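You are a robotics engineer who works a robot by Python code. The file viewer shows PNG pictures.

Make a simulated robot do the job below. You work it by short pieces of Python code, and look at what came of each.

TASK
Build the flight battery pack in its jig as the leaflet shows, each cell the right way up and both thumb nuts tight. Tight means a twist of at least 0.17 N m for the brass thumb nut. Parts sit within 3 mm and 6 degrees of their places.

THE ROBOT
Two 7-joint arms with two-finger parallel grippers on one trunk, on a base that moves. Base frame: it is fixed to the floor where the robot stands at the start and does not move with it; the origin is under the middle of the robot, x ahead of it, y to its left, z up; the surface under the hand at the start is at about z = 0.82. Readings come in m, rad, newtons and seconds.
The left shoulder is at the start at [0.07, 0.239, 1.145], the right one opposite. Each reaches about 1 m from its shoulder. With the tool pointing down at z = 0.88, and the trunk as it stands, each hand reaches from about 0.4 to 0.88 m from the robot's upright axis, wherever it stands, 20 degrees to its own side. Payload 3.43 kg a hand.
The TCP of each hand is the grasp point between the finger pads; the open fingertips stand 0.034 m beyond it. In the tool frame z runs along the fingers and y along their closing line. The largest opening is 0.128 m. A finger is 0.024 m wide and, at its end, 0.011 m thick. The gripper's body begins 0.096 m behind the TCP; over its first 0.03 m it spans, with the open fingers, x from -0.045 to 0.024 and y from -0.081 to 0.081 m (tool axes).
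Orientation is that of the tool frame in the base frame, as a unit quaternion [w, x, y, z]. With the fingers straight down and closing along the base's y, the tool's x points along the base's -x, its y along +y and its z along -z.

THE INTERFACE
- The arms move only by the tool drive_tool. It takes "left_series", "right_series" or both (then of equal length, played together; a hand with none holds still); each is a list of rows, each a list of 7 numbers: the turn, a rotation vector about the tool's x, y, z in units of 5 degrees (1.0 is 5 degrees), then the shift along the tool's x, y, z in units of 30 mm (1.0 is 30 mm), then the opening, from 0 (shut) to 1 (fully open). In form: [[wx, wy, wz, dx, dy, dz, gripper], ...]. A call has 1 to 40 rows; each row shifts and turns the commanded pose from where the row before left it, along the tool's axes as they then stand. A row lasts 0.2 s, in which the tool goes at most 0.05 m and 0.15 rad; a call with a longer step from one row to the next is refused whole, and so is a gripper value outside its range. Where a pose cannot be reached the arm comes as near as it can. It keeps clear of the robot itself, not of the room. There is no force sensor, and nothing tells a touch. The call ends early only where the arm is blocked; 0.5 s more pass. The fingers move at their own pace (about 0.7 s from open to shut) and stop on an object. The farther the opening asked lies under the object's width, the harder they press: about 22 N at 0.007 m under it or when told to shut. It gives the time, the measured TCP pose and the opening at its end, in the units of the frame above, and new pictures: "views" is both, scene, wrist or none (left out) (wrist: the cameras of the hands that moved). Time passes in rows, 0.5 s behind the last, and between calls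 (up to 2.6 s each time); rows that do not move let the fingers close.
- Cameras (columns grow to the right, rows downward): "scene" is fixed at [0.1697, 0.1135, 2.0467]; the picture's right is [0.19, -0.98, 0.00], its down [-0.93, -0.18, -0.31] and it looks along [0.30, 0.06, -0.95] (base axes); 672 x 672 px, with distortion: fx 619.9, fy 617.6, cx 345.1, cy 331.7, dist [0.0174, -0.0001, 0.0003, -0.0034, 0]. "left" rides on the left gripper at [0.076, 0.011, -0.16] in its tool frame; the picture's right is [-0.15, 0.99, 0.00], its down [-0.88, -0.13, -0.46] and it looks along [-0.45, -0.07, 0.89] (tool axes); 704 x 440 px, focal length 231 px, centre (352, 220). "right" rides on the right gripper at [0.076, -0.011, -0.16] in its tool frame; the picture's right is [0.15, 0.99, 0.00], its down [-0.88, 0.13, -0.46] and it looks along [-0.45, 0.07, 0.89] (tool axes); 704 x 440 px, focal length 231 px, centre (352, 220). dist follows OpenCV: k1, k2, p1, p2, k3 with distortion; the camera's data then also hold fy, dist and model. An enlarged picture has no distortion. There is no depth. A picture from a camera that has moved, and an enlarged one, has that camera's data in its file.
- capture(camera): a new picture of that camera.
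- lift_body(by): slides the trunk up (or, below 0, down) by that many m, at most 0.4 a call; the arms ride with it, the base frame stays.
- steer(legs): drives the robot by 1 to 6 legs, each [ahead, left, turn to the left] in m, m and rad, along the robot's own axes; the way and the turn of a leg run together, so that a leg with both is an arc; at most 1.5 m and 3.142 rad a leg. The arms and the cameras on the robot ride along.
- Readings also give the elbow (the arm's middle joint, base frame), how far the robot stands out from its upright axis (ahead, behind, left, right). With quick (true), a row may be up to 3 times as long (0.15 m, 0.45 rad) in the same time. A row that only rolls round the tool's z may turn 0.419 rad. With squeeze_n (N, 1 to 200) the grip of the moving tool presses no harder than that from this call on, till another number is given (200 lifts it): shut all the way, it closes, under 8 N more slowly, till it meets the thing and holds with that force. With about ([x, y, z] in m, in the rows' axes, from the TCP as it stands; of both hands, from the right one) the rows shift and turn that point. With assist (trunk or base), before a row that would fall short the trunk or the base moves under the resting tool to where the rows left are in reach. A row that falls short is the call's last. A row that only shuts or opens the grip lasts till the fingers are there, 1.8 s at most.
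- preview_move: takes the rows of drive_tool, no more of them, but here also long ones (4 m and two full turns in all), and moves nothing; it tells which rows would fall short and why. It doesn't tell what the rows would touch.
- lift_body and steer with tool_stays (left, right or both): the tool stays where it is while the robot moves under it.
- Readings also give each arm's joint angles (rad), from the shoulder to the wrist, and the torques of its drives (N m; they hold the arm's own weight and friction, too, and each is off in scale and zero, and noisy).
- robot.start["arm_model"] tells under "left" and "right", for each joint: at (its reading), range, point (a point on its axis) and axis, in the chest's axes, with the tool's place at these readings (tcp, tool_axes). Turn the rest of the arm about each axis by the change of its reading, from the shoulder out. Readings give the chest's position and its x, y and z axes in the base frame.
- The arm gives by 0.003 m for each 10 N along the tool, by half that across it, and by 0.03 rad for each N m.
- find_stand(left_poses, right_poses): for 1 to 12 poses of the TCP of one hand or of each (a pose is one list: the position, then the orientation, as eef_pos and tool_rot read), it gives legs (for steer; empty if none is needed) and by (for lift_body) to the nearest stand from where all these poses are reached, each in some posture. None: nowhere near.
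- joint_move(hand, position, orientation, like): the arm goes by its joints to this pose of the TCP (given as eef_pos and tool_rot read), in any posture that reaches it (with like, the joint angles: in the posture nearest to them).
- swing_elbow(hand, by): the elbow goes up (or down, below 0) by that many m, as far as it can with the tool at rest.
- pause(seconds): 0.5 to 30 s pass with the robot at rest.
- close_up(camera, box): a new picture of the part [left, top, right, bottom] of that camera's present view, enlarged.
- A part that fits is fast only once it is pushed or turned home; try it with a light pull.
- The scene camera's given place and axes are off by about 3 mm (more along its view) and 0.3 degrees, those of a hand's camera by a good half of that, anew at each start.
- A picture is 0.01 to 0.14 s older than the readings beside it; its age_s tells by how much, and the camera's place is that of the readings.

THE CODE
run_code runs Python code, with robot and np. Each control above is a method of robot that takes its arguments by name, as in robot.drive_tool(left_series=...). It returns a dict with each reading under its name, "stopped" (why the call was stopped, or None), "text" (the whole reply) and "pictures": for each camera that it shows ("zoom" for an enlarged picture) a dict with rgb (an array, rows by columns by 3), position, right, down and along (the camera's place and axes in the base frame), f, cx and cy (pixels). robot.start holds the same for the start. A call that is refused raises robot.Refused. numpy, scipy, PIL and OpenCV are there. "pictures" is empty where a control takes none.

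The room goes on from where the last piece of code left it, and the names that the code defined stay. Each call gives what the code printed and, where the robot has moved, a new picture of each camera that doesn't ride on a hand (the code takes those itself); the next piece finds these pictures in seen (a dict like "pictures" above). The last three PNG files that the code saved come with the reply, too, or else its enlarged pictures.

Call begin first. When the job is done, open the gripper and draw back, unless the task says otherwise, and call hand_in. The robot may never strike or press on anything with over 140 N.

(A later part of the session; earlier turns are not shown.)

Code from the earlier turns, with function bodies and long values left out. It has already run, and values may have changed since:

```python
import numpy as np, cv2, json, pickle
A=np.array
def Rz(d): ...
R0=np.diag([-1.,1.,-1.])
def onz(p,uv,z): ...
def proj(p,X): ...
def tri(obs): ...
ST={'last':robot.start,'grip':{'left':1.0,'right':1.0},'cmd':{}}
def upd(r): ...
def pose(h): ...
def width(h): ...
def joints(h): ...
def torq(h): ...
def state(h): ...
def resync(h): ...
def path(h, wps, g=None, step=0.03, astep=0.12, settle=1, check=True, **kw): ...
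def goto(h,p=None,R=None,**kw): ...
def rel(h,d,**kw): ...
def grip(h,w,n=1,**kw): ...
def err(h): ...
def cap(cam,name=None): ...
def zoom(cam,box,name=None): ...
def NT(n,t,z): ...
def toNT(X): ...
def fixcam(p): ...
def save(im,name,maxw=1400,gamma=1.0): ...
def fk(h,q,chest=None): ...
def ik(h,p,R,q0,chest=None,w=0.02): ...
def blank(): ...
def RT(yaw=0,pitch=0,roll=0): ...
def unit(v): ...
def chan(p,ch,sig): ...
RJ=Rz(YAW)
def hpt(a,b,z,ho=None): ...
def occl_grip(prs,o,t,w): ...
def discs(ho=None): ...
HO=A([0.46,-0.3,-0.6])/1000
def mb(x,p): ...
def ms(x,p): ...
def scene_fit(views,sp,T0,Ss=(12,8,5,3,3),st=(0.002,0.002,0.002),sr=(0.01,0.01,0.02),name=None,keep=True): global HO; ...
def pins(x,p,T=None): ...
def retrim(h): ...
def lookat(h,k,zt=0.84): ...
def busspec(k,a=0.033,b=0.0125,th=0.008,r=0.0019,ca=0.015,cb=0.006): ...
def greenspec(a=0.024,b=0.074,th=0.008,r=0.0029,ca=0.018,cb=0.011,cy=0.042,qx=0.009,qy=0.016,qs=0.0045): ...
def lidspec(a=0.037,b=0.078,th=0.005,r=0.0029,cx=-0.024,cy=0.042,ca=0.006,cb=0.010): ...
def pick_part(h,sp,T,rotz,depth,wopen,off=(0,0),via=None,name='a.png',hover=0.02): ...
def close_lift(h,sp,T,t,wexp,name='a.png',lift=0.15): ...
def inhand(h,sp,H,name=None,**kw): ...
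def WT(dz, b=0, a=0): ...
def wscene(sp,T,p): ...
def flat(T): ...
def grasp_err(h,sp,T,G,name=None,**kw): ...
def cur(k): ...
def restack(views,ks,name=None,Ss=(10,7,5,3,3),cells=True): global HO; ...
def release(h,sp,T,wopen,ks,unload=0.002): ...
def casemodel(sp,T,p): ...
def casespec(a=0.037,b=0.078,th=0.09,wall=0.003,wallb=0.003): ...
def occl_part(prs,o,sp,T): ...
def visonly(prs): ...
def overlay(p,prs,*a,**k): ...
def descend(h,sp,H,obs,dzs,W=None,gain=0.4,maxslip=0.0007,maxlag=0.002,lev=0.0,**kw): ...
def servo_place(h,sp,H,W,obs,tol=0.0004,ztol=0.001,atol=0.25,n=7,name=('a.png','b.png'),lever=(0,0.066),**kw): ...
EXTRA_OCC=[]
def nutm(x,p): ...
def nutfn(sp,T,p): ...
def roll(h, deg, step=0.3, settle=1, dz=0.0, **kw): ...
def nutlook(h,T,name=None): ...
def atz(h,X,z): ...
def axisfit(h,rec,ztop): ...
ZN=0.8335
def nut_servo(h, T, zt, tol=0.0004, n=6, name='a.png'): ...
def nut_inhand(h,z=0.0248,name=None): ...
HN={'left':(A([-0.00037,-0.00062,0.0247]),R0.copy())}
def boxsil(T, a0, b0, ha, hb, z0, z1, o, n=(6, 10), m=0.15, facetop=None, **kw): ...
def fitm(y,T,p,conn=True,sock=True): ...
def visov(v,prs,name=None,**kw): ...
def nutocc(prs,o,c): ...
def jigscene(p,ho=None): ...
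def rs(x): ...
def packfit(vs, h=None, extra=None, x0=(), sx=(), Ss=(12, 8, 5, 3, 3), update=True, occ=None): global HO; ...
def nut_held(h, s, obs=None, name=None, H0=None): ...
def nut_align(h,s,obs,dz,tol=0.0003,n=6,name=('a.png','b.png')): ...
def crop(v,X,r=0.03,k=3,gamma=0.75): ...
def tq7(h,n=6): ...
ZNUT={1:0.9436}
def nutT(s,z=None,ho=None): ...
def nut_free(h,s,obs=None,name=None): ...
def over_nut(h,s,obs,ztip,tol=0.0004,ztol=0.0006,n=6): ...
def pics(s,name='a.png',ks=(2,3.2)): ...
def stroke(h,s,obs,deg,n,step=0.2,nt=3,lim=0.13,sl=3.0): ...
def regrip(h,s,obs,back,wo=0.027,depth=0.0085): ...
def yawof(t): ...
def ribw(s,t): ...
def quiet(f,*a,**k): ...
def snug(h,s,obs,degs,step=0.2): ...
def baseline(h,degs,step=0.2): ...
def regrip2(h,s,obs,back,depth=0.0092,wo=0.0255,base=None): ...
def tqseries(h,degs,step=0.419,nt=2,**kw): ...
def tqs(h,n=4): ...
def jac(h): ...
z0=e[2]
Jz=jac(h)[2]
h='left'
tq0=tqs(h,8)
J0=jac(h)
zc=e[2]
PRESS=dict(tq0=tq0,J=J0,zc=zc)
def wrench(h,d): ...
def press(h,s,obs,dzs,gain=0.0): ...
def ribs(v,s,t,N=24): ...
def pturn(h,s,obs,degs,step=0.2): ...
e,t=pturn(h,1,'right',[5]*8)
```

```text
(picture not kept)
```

```python
e,t=press(h,1,'right',[0.002,0.002])
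e,t=pturn(h,1,'right',[5]*12); pics(1); blank()
```

```text
tips 941.30 lag 9.16 axis [ 0.4  -0.65] tilt [-0.2   0.15] force on tool [-3.5 -1.6 28.2] w 0.0137 nut 941.22 fit 0.61/343 0.33/428 dx 1.2 HO [-0.23  0.58 -1.59]
tips 941.28 lag 11.13 axis [ 0.39 -0.65] tilt [-0.24  0.16] force on tool [-0.3  0.7 28.7] w 0.0137 nut 941.22 fit 0.62/344 0.34/426 dx 1.2 HO [-0.23  0.58 -1.59]
  start yaw 99.6 rib world 5.4
  yaw 95.0 rib 4.7 (0.16) adv 0.7 sum 0.7 tq -0.15 yawerr -0.04 axis [  0.1  -0.8 941.3] F [-1.  1. 30.] w 0.0136 fit 0.55 [-0.2  0.6 -1.6]
  yaw 89.8 rib 6.1 (0.11) adv -1.4 sum -0.7 tq -0.06 yawerr -0.13 axis [ -0.1  -0.1 941.2] F [-2.  1. 28.] w 0.0136 fit 0.67 [-0.2  0.6 -1.6]
  yaw 85.1 rib 6.2 (0.15) adv -0.0 sum -0.7 tq -0.14 yawerr 0.13 axis [ -0.1   0.1 941.1] F [-3.  1. 33.] w 0.0135 fit 0.48 [-0.4  0.6 -2.2]
  yaw 79.8 rib 3.0 (0.09) adv 3.1 sum 2.4 tq -0.03 yawerr -0.32 axis [ -0.   0. 941.] F [-2.  2. 31.] w 0.0136 fit 0.42 [-0.3  0.6 -2.3]
  yaw 74.9 rib 6.5 (0.03) adv -3.4 sum -1.0 tq 0.05 yawerr -0.02 axis [  0.1   0.1 940.9] F [-1.  0. 33.] w 0.0136 fit 0.41 [-0.4  0.6 -2.4]
  yaw 69.9 rib 4.8 (0.12) adv 1.7 sum 0.7 tq -0.16 yawerr -0.20 axis [  0.1   0.1 940.9] F [-3.  1. 32.] w 0.0136 fit 0.38 [-0.4  0.5 -2.7]
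  yaw 65.0 rib 2.8 (0.13) adv 2.0 sum 2.7 tq -0.13 yawerr -0.08 axis [  0.3   0.2 941. ] F [-3.  5. 33.] w 0.0137 fit 0.42 [-0.4  0.5 -2.8]
  yaw 60.1 rib 3.9 (0.02) adv -1.2 sum 1.5 tq -0.12 yawerr 0.04 axis [  0.3   0.  941. ] F [-1.  2. 32.] w 0.0137 fit 0.45 [-0.4  0.4 -3. ]
  yaw 54.7 rib 2.9 (0.11) adv 1.0 sum 2.5 tq -0.04 yawerr -0.28 axis [  0.3   0.2 941.1] F [-4.  3. 34.] w 0.0133 fit 0.48 [-0.4  0.3 -2.6]
  yaw 50.0 rib 2.9 (0.14) adv 0.1 sum 2.6 tq -0.07 yawerr 0.11 axis [  0.4  -0.  941.1] F [-3. -1. 34.] w 0.0133 fit 0.52 [-0.4  0.3 -2.6]
  yaw 44.8 rib 7.8 (0.06) adv 10.0 sum 12.6 tq -0.13 yawerr -0.20 axis [  0.6   0.2 941.1] F [-2.  0. 32.] w 0.014 fit 0.49 [-0.4  0.3 -3.1]
  yaw 40.2 rib 0.1 (0.07) adv 7.7 sum 20.3 tq -0.17 yawerr 0.08 axis [  0.6   0.2 941.1] F [ 0.  4. 32.] w 0.014 fit 0.49 [-0.4  0.2 -3.5]
mean first -0.096 +- 0.018 yaw err -0.08
at 1250 s; pictures: scene, a.png, z.png
```

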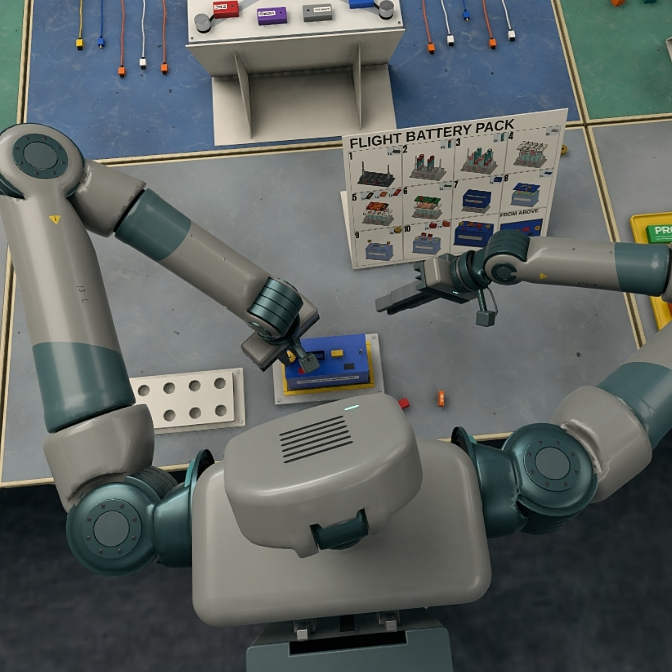

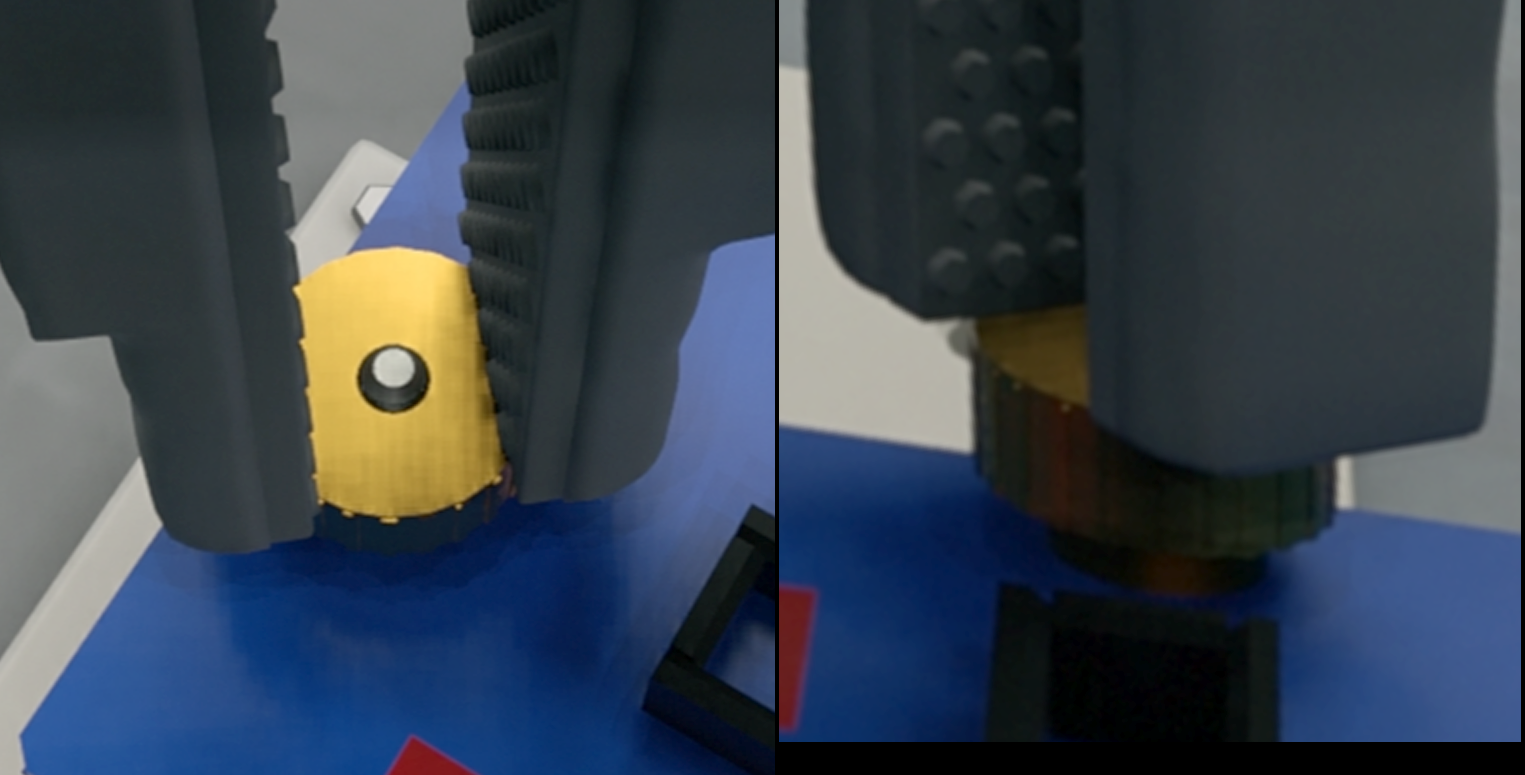

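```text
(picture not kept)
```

```python
e,t=press(h,1,'right',[0.002])
e,t=pturn(h,1,'right',[5]*8)
rel(h,[0,0,0.011],step=0.003,settle=1); rel(h,[0,0,0.008],step=0.003,settle=1); grip(h,0.03,n=2); rel(h,[0,0,0.01],settle=2)
e,t=nut_free(h,1,'right'); print(ribw(1,t))
vs=packfit.views; EXTRA_OCC[:]=[lambda out,o:(nutocc(out,o,nutT(1)[0]),occl_grip(out,o,t,0.03))]
restack(vs,[0,1],name=('b.png','c.png')); EXTRA_OCC[:]=[]; pics(1)
```

```text
tips 941.22 lag 13.08 axis [0.65 0.17] tilt [-0.23  0.2 ] force on tool [-1.7  1.5 34.4] w 0.014 nut 941.93 fit 0.45/436 0.34/397 dx 1.7 HO [-0.42  0.12 -3.39]
  start yaw 39.8 rib world 1.3
  yaw 34.8 rib 12.0 (0.04) adv 4.3 sum 4.3 tq -0.21 yawerr -0.30 axis [  1.    0.4 941.1] F [-2.  4. 40.] w 0.014 fit 0.51 [-0.4  0.1 -3.5]
  yaw 29.8 rib 8.3 (0.12) adv 3.7 sum 8.0 tq 0.09 yawerr -0.23 axis [  1.    0.3 940.9] F [-0.  5. 38.] w 0.0141 fit 0.53 [-0.4  0.1 -3.5]
  yaw 24.8 rib 7.7 (0.12) adv 0.6 sum 8.6 tq 0.05 yawerr -0.27 axis [  0.8   0.  940.9] F [ 1.  1. 40.] w 0.0142 fit 0.49 [-0.4  0.1 -3. ]
  yaw 19.9 rib 8.2 (0.12) adv -0.5 sum 8.1 tq -0.09 yawerr -0.17 axis [  0.5  -0.1 940.9] F [-2.  3. 39.] w 0.0142 fit 0.53 [-0.4  0.1 -3. ]
  yaw 14.8 rib 6.5 (0.11) adv 1.7 sum 9.8 tq -0.03 yawerr -0.32 axis [  0.3  -0.2 940.9] F [-0.  4. 35.] w 0.0142 fit 0.48 [-0.5  0.2 -2.4]
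  yaw 10.0 rib 5.3 (0.14) adv 1.1 sum 10.9 tq 0.04 yawerr -0.04 axis [ -0.   -0.2 941. ] F [-0.  1. 36.] w 0.0141 fit 0.45 [-0.4  0.1 -3.8]
  yaw 5.0 rib 6.0 (0.14) adv -0.7 sum 10.2 tq -0.12 yawerr -0.08 axis [ -0.3  -0.3 940.9] F [-4.  0. 36.] w 0.0141 fit 0.46 [-0.4  0.3 -3.4]
  yaw -0.2 rib 3.8 (0.17) adv 2.2 sum 12.4 tq -0.01 yawerr -0.31 axis [ -0.7  -0.3 941. ] F [-3.  1. 35.] w 0.0141 fit 0.45 [-0.4  0.2 -3.2]
mean first -0.035 +- 0.033 yaw err -0.21
nut top 941.28 axis-post [0.83 0.44] tips z 958.1 tilt [ 0.07 -0.01] fit 0.50/479 0.41/459 dx 0.9 HO [-0.39  0.29 -3.91] err [ 0.6 -1.8  1.9] J7 -1.00 tq7 -0.03 w 0.03
(np.float64(4.328476134889505), np.float64(4.73823831959727), np.float64(0.12730034755804137))
fit n/med|r|: 378/0.29 394/0.26
  stack 0 [  0.02   0.25 919.8 ] mm [-0.09  0.02  0.  ] deg
  stack 1 [ -0.44   0.26 927.29] mm [-0.14  0.09 -0.01] deg
  HO [-0.1973 -0.0126 -5.814 ]
at 1261 s; pictures: scene, b.png, c.png, a.png
```

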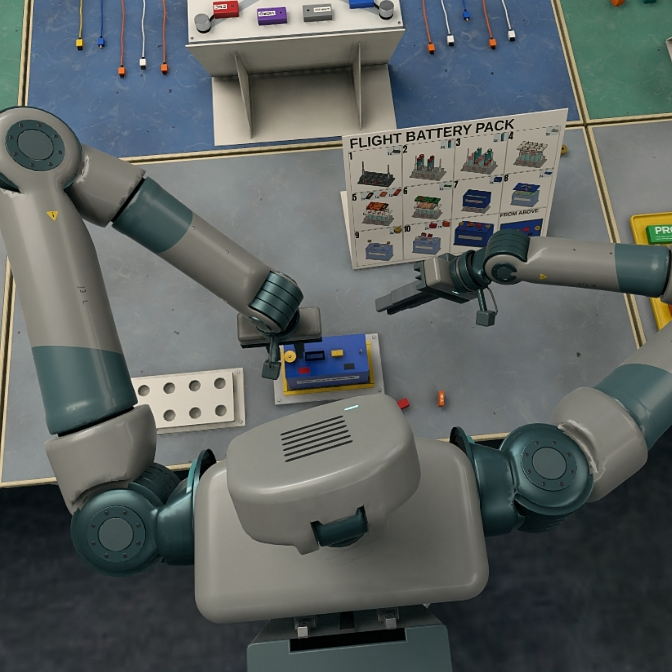

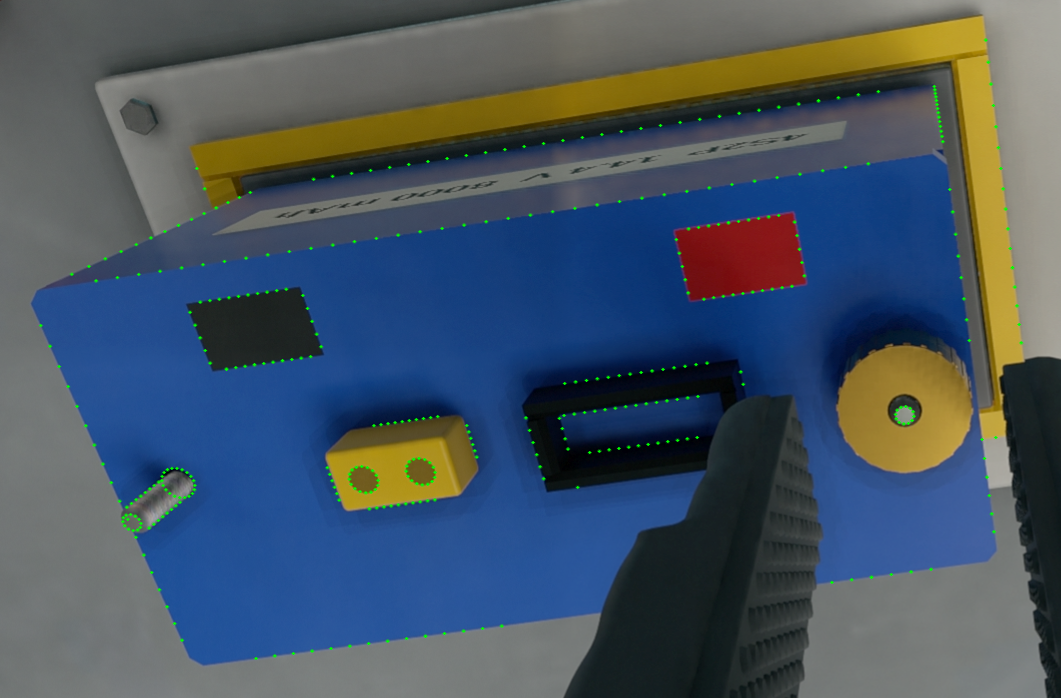

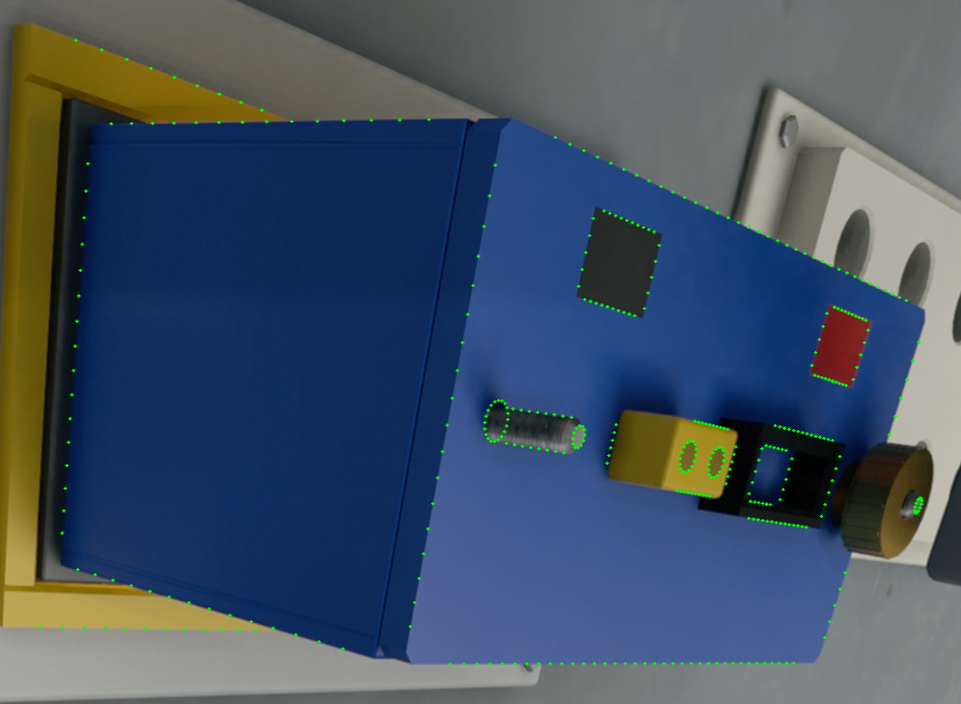

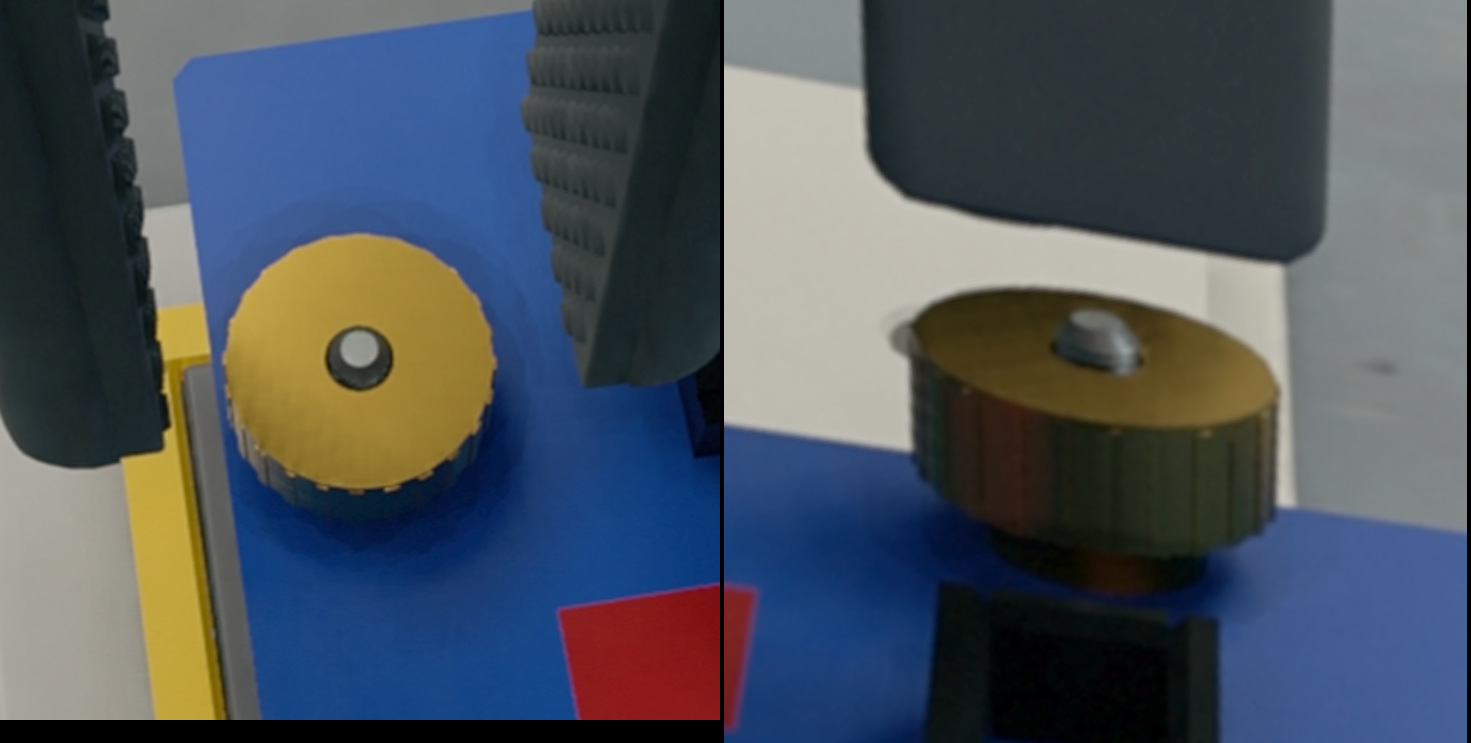

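```python
NUTS={1}
def fitted_occ(out,o):
    for s in NUTS: nutocc(out,o,nutT(s)[0])
EXTRA_OCC[:]=[fitted_occ]
h='left'
rel(h,[0,0,0.08]); retrim(h); retrim('right')
path('right',[(NT(0.585,-0.14,1.05),RT(0,0,40)),(NT(0.62,-0.36,1.10),RT(0))],settle=1); grip('right',0.04)
path(h,[(NT(0.55,0.30,1.06),RT(45)),(NT(0.55,0.42,1.04),RT(90,25,-25))],settle=2); state(h); state('right')
p=cap(h); save(cv2.resize(p['rgb'],None,fx=2,fy=2,interpolation=cv2.INTER_CUBIC),'a.png',maxw=1500,gamma=0.7); blank()
print(ST['last']['stands out'],ST['last']['chest position'],ST['last']['robot x, y, heading'])
```

```text
left p [0.409  0.5616 1.0402] ypr [117.34  22.49  27.41] w 0.03 q [ 1.97  1.3  -2.14  2.04 -0.94  1.42 -0.88]
right p [ 0.6924 -0.1644  1.1006] ypr [16.68 -0.29 -0.39] w 0.0397 q [ 1.84  1.31 -1.67  2.14 -1.44  1.67 -2.32]
[0.546, 0.299, 0.725, 0.72] [0.1355, 0.1135, 1.2659] [0.1291, 0.1127, 0.285]
at 1270 s; pictures: scene, a.png, z.png
```

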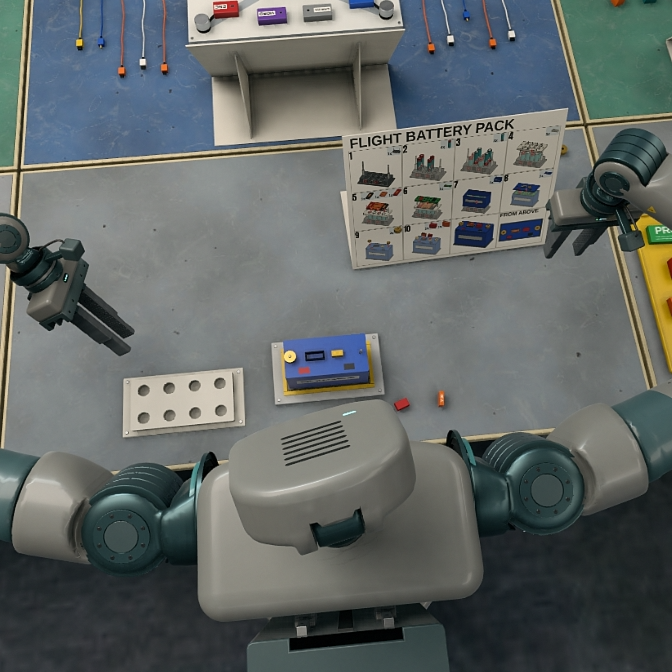

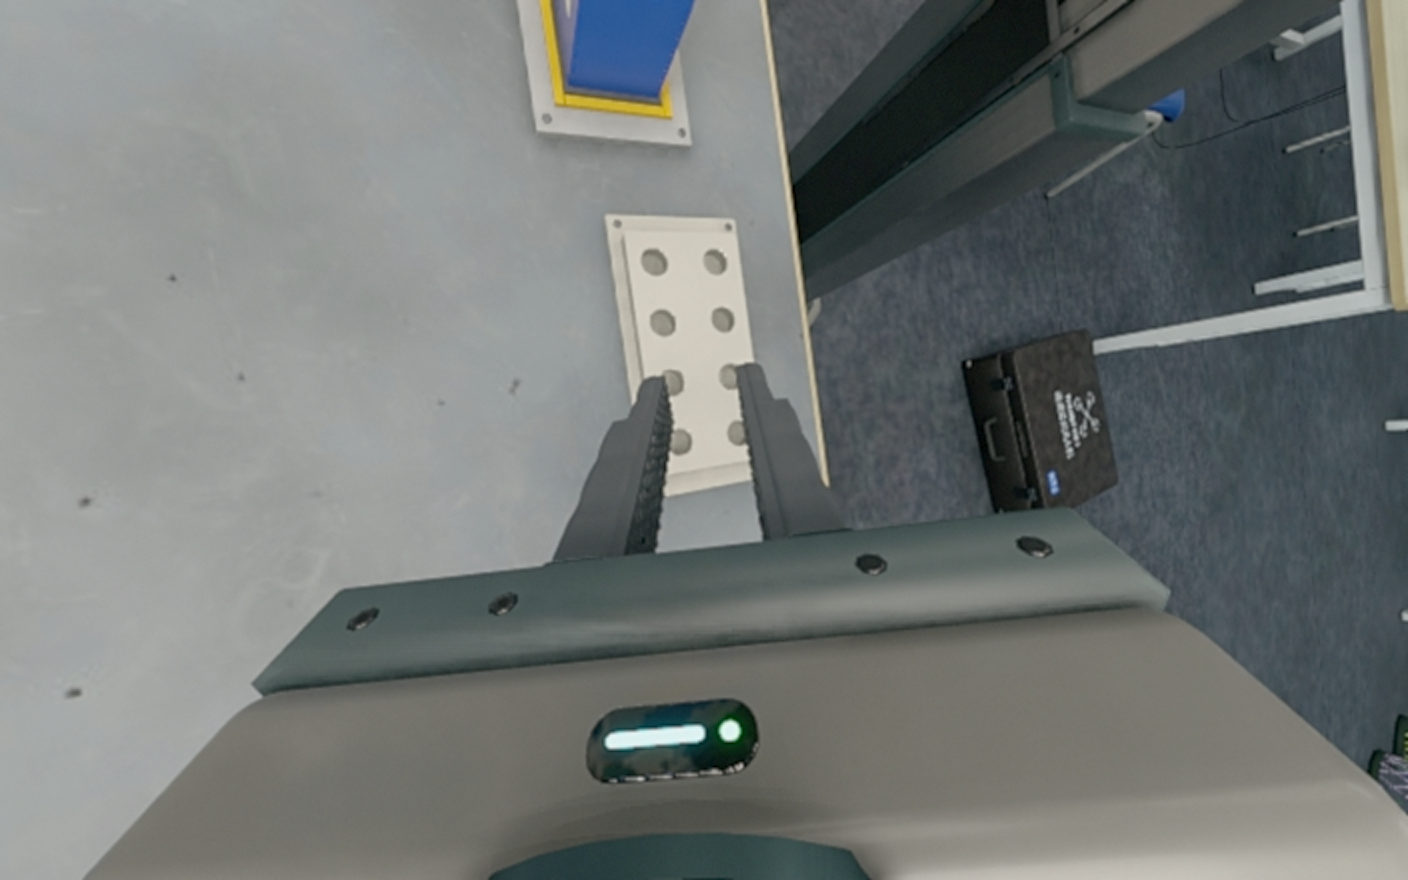

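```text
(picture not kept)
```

```python
retrim('left'); retrim('right')
path('left',[(NT(0.56,0.42,1.08),RT(60))],settle=1)
goto('right',NT(0.60,-0.38,1.15),RT(0),settle=1)
r=upd(robot.steer(legs=[[0.11,-0.10,0.0]])); print(r['stopped'],r['robot x, y, heading'],toNT([*r['robot x, y, heading'][:2],0]))
resync('left'); resync('right'); state('left'); state('right'); print(toNT(pose('right')[0]),toNT(r['right_elbow']),toNT(r['chest position']))
p=cap('right'); save(cv2.resize(p['rgb'],None,fx=2,fy=2,interpolation=cv2.INTER_CUBIC),'a.png',maxw=1500,gamma=0.8); blank()
```

```text
None [0.2668, 0.0492, 0.279] [ 0.2697 -0.0293  0.    ]
left p [0.5508 0.4971 1.0804] ypr [76.35  0.25  0.05] w 0.03 q [ 2.13  1.26 -2.05  2.4  -1.41  1.49 -1.  ]
right p [ 0.8181 -0.2599  1.1512] ypr [16.68 -0.31 -0.28] w 0.0397 q [ 1.9   1.36 -1.6   2.11 -1.36  1.79 -2.38]
[ 0.7093 -0.4834  1.1512] [ 0.4478 -0.6864  1.3075] [ 0.2716 -0.0325  1.2676]
at 1277 s; pictures: scene, a.png, z.png
```

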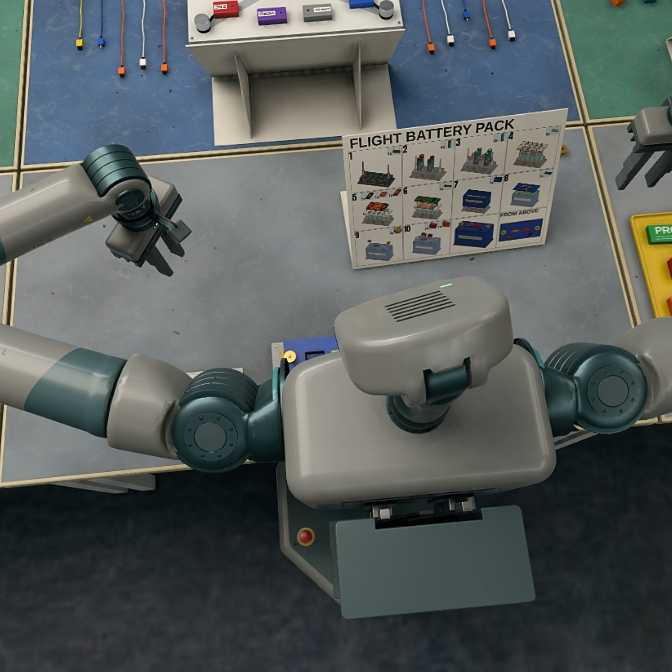

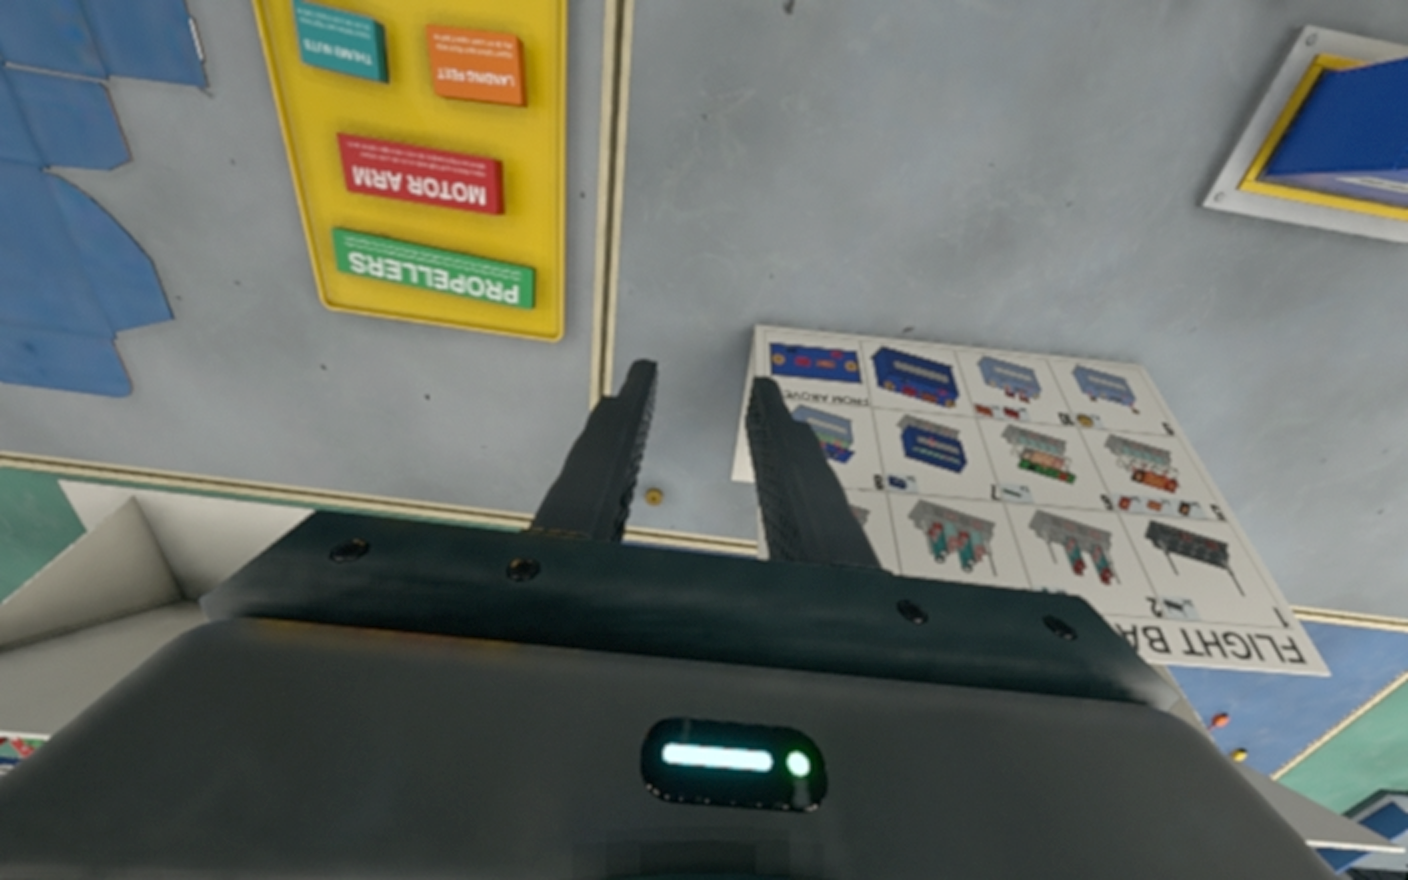

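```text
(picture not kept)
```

```python
s=fixcam(cap('scene')); pr_=fixcam(cap('right'))
X,r_=tri([(s,(342.5,135.5)),(pr_,(665,337.5))]); print('leaflet top-left',toNT(X),r_)
print('top right',toNT(onz(s,(568,108),X[2])),'bottom right',toNT(onz(pr_,(377.5,162.5),0.82)),'plate rear right',toNT(onz(pr_,(366,240),0.822)))
print('nut2',toNT(onz(pr_,(327,248.5),0.8335)))
for yaw in (0,-45,-90):
    for z in (1.10,0.86):
        q,e_,m_=ik('right',NT(0.969,-0.512,z),RT(yaw),joints('right')); print(yaw,z,np.round(q,2),round(e_,4),round(m_,2),'elbow',toNT(fk('right',q)[2][3]))
```

```text
leaflet top-left [0.8717 0.0005 1.086 ] [0.0014 0.0014]
top right [ 0.8923 -0.4179  1.086 ] bottom right [ 0.7422 -0.4245  0.82  ] plate rear right [ 0.9333 -0.4149  0.822 ]
nut2 [ 0.9648 -0.5072  0.8335]
0 1.1 [ 1.77  0.84 -1.75  1.15 -1.44  1.6  -2.85] 0.0002 0.15 elbow [ 0.6372 -0.5763  1.322 ]
0 0.86 [ 1.33  0.79 -1.62  1.04 -1.61  1.3  -2.89] 0.0002 0.11 elbow [ 0.6473 -0.5603  1.1886]
-45 1.1 [ 1.79  0.84 -1.79  1.15 -1.42  1.58 -2.07] 0.0001 0.42 elbow [ 0.6369 -0.5756  1.3269]
-45 0.86 [ 1.32  0.79 -1.6   1.04 -1.62  1.3  -2.11] 0.0001 0.7 elbow [ 0.6467 -0.5603  1.1865]
-90 1.1 [ 1.79  0.84 -1.8   1.15 -1.41  1.58 -1.29] 0.0001 0.43 elbow [ 0.6369 -0.5754  1.3283]
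-90 0.86 [ 1.32  0.79 -1.6   1.04 -1.62  1.31 -1.32] 0.0 0.7 elbow [ 0.6465 -0.5603  1.1858]
at 1277 s; pictures: none, as the robot has not moved
```

```python
h='right'
goto(h,NT(0.74,-0.53,1.15),RT(0),settle=1); roll(h,-215,step=0.4,settle=1); retrim(h)
path(h,[(NT(0.965,-0.53,1.15),RT(-215))],settle=1,step=0.025); retrim(h); state(h); print(toNT(ST['last']['right_elbow']))
path(h,[(NT(0.965,-0.51,1.05),RT(-215)),(NT(0.965,-0.508,0.98),RT(-215))],settle=2,step=0.015); retrim(h); state(h); print(toNT(ST['last']['right_elbow']))
p=cap('right'); save(cv2.resize(p['rgb'],None,fx=2,fy=2,interpolation=cv2.INTER_CUBIC),'a.png',maxw=1500,gamma=0.8)
zoom('scene',[500,40,672,212],'b.png'); blank()
```

```text
right p [ 1.0743 -0.2312  1.1498] ypr [161.7   -0.15  -0.21] w 0.0397 q [ 1.82  0.86 -1.69  1.12 -1.45  1.7   0.86]
[ 0.6276 -0.5796  1.3395]
right p [ 1.0699 -0.2082  0.9781] ypr [161.7   -0.13  -0.09] w 0.0397 q [ 1.58  0.87 -1.74  1.2  -1.5   1.42  0.93]
[ 0.6377 -0.5809  1.2647]
at 1286 s; pictures: scene, a.png, b.png, z.png
```

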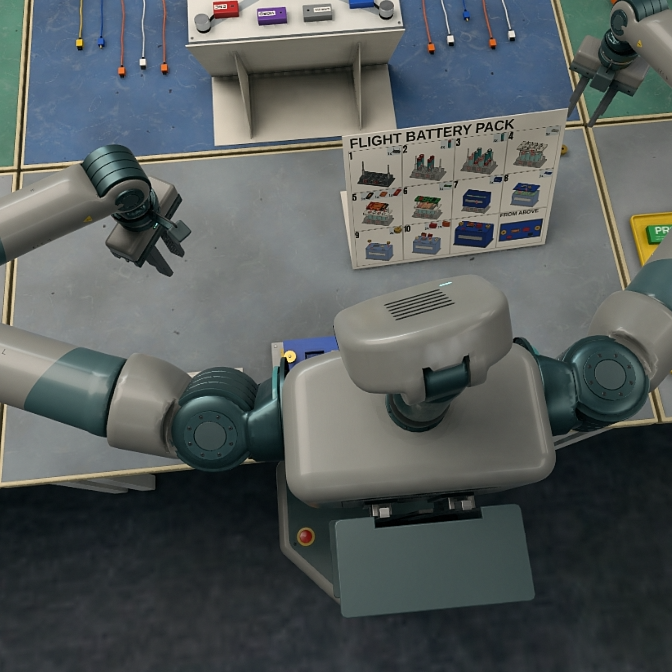

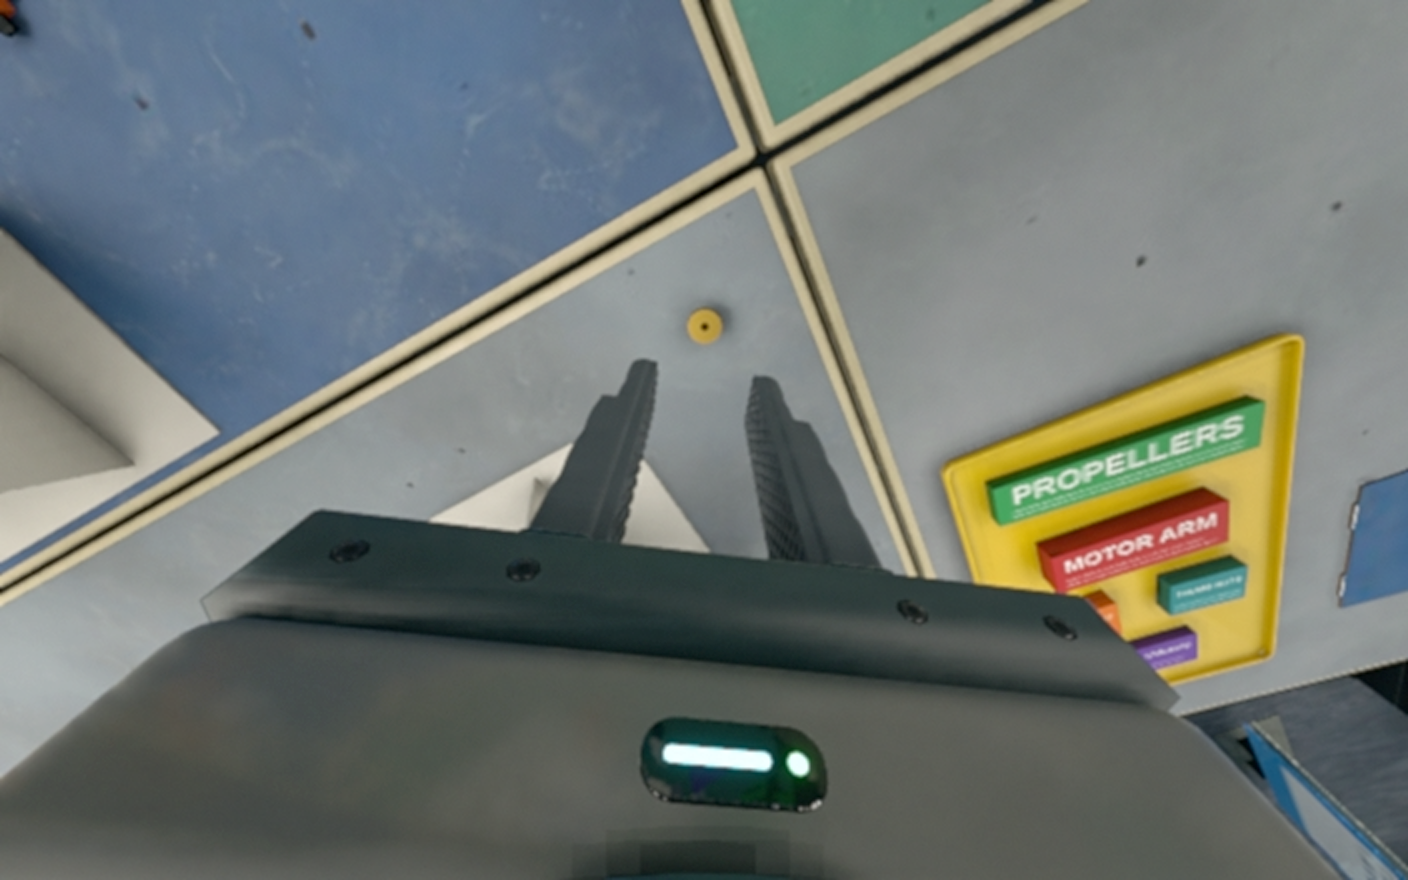

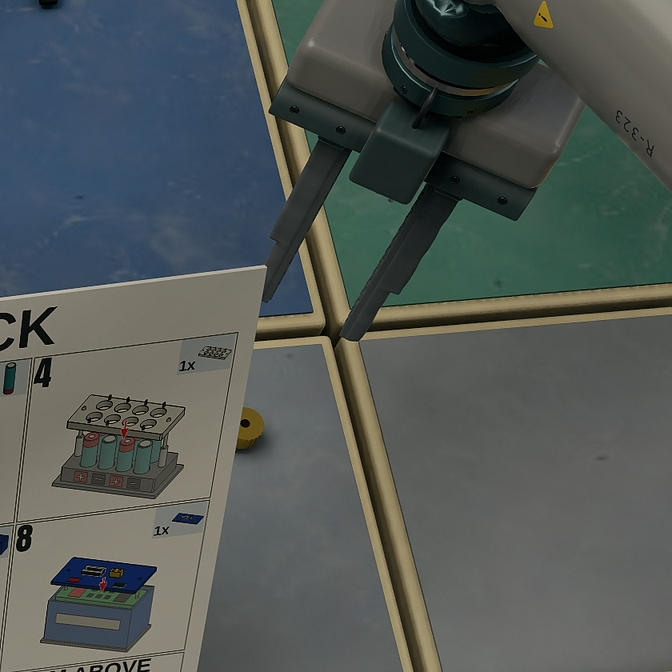

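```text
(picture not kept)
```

```python
h='right'
p=fixcam(p); X=onz(p,(352.5,163.5),ZN); print(toNT(X)); TN2=(X,RJ.copy())
goto(h,X+A([0,0,0.055]),RT(-215),settle=2,step=0.015); grip(h,0.034)
T,H,p=nutlook(h,TN2,'b.png'); TN2=(A([T[0][0],T[0][1],ZN]),RJ.copy()); print(toNT(T[0]),H[0])
X=nut_servo(h,TN2,0.040,tol=0.001)
X=nut_servo(h,TN2,0.0252,tol=0.00035)
state(h); blank()
```

```text
[ 0.9678 -0.5099  0.8335]
[ 0.9679 -0.5077  0.8321] [-0.0024 -0.0011  0.0565]
nut-wanted (tool) [-2.05 -1.01 15.4 ] size depth 56.6 fit 0.37 err [ 0.8 -1.4  0.4] [0.13 0.09 0.05]
nut-wanted (tool) [-0.69 -0.84  3.7 ] size depth 43.4 fit 0.38 err [ 0.4 -1.3  3.3] [0.13 0.09 0.05]
nut-wanted (tool) [ 0.48  0.12 -2.  ] size depth 39.3 fit 0.43 err [ 0.8 -2.6  1.1] [0.13 0.09 0.05]
nut-wanted (tool) [-0.42 -0.21  0.2 ] size depth 40.4 fit 0.46 err [ 1.9 -2.5  2.1] [0.13 0.09 0.05]
nut-wanted (tool) [-0.43 -0.21 15.  ] size depth 40.4 fit 0.45 err [ 1.9 -2.5  2.1] [0.13 0.09 0.05]
nut-wanted (tool) [ 0.26 -0.31  0.2 ] size depth 25.5 fit 0.44 err [ 0.7 -2.2  1.6] [0.13 0.09 0.05]
right p [ 1.0727 -0.2105  0.8589] ypr [161.7   -0.13  -0.09] w 0.0338 q [ 1.41  0.81 -1.79  1.08 -1.51  1.23  0.87]
at 1292 s; pictures: scene, b.png, a.png, z.png
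```

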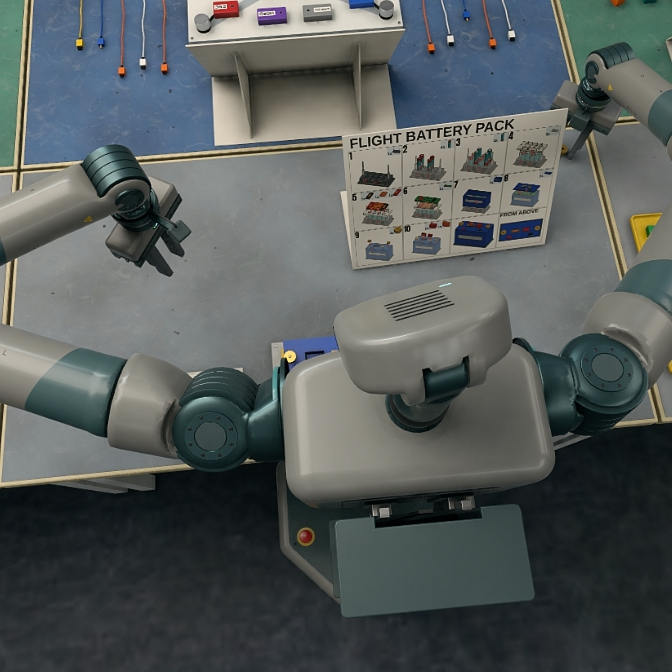

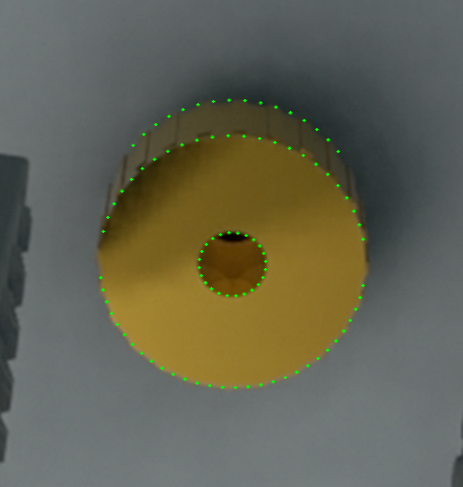

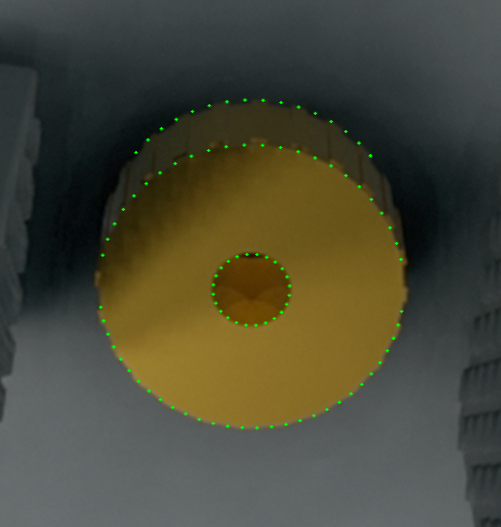

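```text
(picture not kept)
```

```python
h='right'
grip(h,0,n=2); print('w',width(h)); assert 0.017<width(h)<0.025
rel(h,[0,0,0.02],step=0.006,settle=2)
H,t=nut_inhand(h,z=0.0253,name='a.png'); HN['right']=(atz(h,H[0],0.0253),R0.copy())
path(h,[(NT(0.967,-0.51,1.0),RT(-215)),(NT(0.965,-0.53,1.15),RT(-215)),(NT(0.72,-0.53,1.15),RT(-215))],settle=1,step=0.025); retrim(h)
roll(h,215,step=0.3); retrim(h); goto(h,NT(0.70,-0.45,1.15),RT(0)); state(h)
H,t=nut_inhand(h,z=0.0253,name='b.png'); blank()
```

```text
w 0.0209
in hand [-1.22  0.02 28.35] at z [ 0.01 -0.15 25.3 ] fit 0.39/59 w 0.0209
right p [ 0.8    -0.2296  1.1504] ypr [16.33  0.02 -0.11] w 0.0209 q [ 1.83  1.32 -1.5   2.18 -1.33  1.8  -2.26]
in hand [-1.34 -0.14 28.63] at z [ 0.01 -0.33 25.3 ] fit 0.36/54 w 0.0209
at 1304 s; pictures: scene, a.png, b.png, z.png
```

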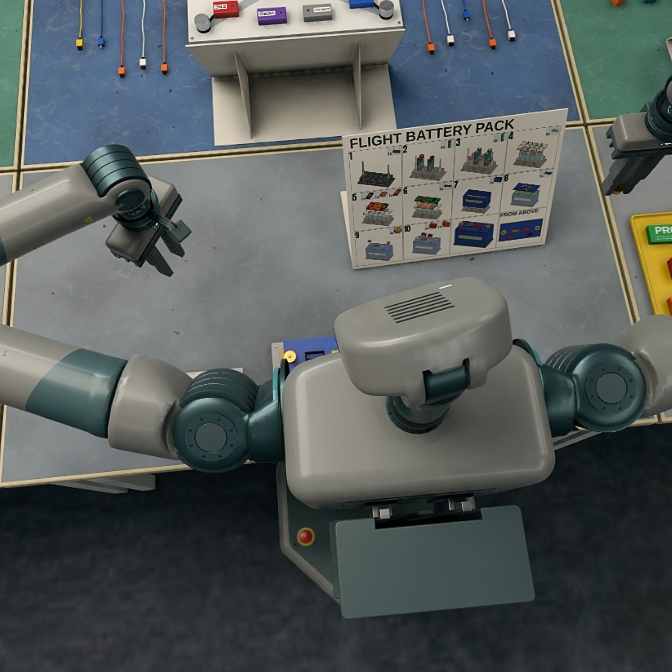

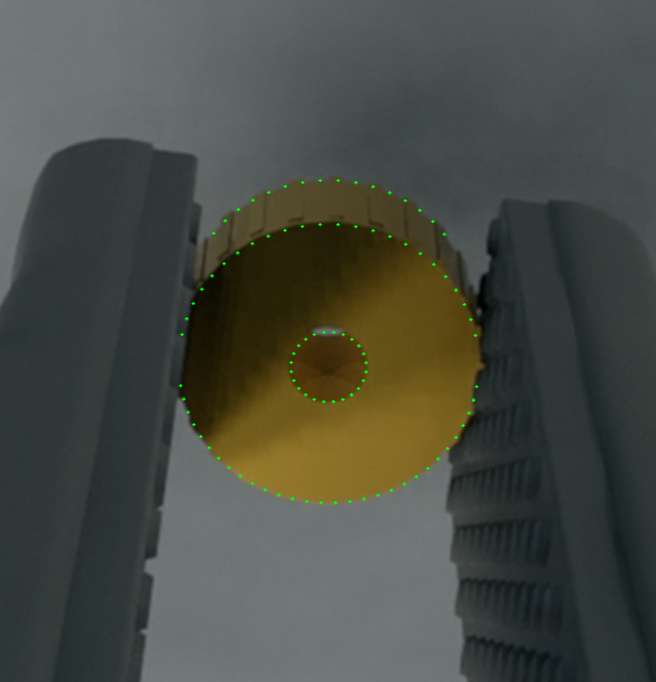

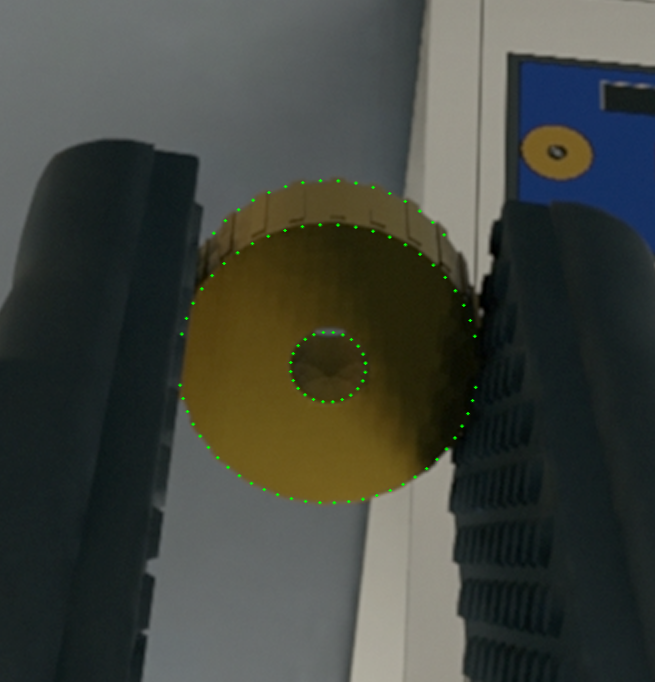

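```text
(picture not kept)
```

```python
HN['right']=(A([0.0,-0.00025,0.0253]),R0.copy())
r=upd(robot.steer(legs=[[-0.14,0.097,0.0]])); print(r['stopped'],r['robot x, y, heading'],toNT([*r['robot x, y, heading'][:2],0]))
resync('left'); resync('right'); print(toNT(pose('left')[0]),toNT(pose('right')[0]))
grip('left',0.02)
path('left',[(NT(0.585,0.30,1.06),RT(0,0,-20)),(NT(0.585,0.25,1.03),RT(0,0,-45)),(NT(0.585,0.205,0.97),RT(0,0,-45))],settle=2); state('left')
h='right'
path(h,[(NT(0.55,-0.15,1.08),RT(0)),(hpt(0,-0.066,1.03),RT(0))],settle=2); retrim(h)
goto(h,hpt(0,-0.066,1.0),RT(0),settle=2); state(h)
e,t,T=nut_held(h,-1,'left',('a.png','b.png')); blank()
```

```text
None [0.103, 0.1003, 0.278] [0.1274 0.0666 0.    ]
[0.5308 0.4146 1.0801] [ 0.5616 -0.3513  1.1504]
left p [0.5018 0.3626 0.9723] ypr [ 16.7   -0.05 -45.05] w 0.0198 q [ 1.58  1.05 -1.97  2.23 -1.35  0.55 -2.23]
right p [0.487  0.1463 1.002 ] ypr [16.44  0.02 -0.11] w 0.0209 q [ 1.57  0.42 -1.67  2.38 -1.64  1.5  -1.18]
nut bottom - post tip [ 0.26 -1.2  18.6 ] tilt [0.08 0.06] slip [0.02 0.02 0.  ] fit 0.29/394 0.24/386 dx 1.0 HO [-0.06 -0.15 -5.82] err [ 0.5 -0.9  2. ] J7 -1.18 tq [24.64  1.38 -0.02]
at 1316 s; pictures: scene, a.png, b.png, z.png
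```

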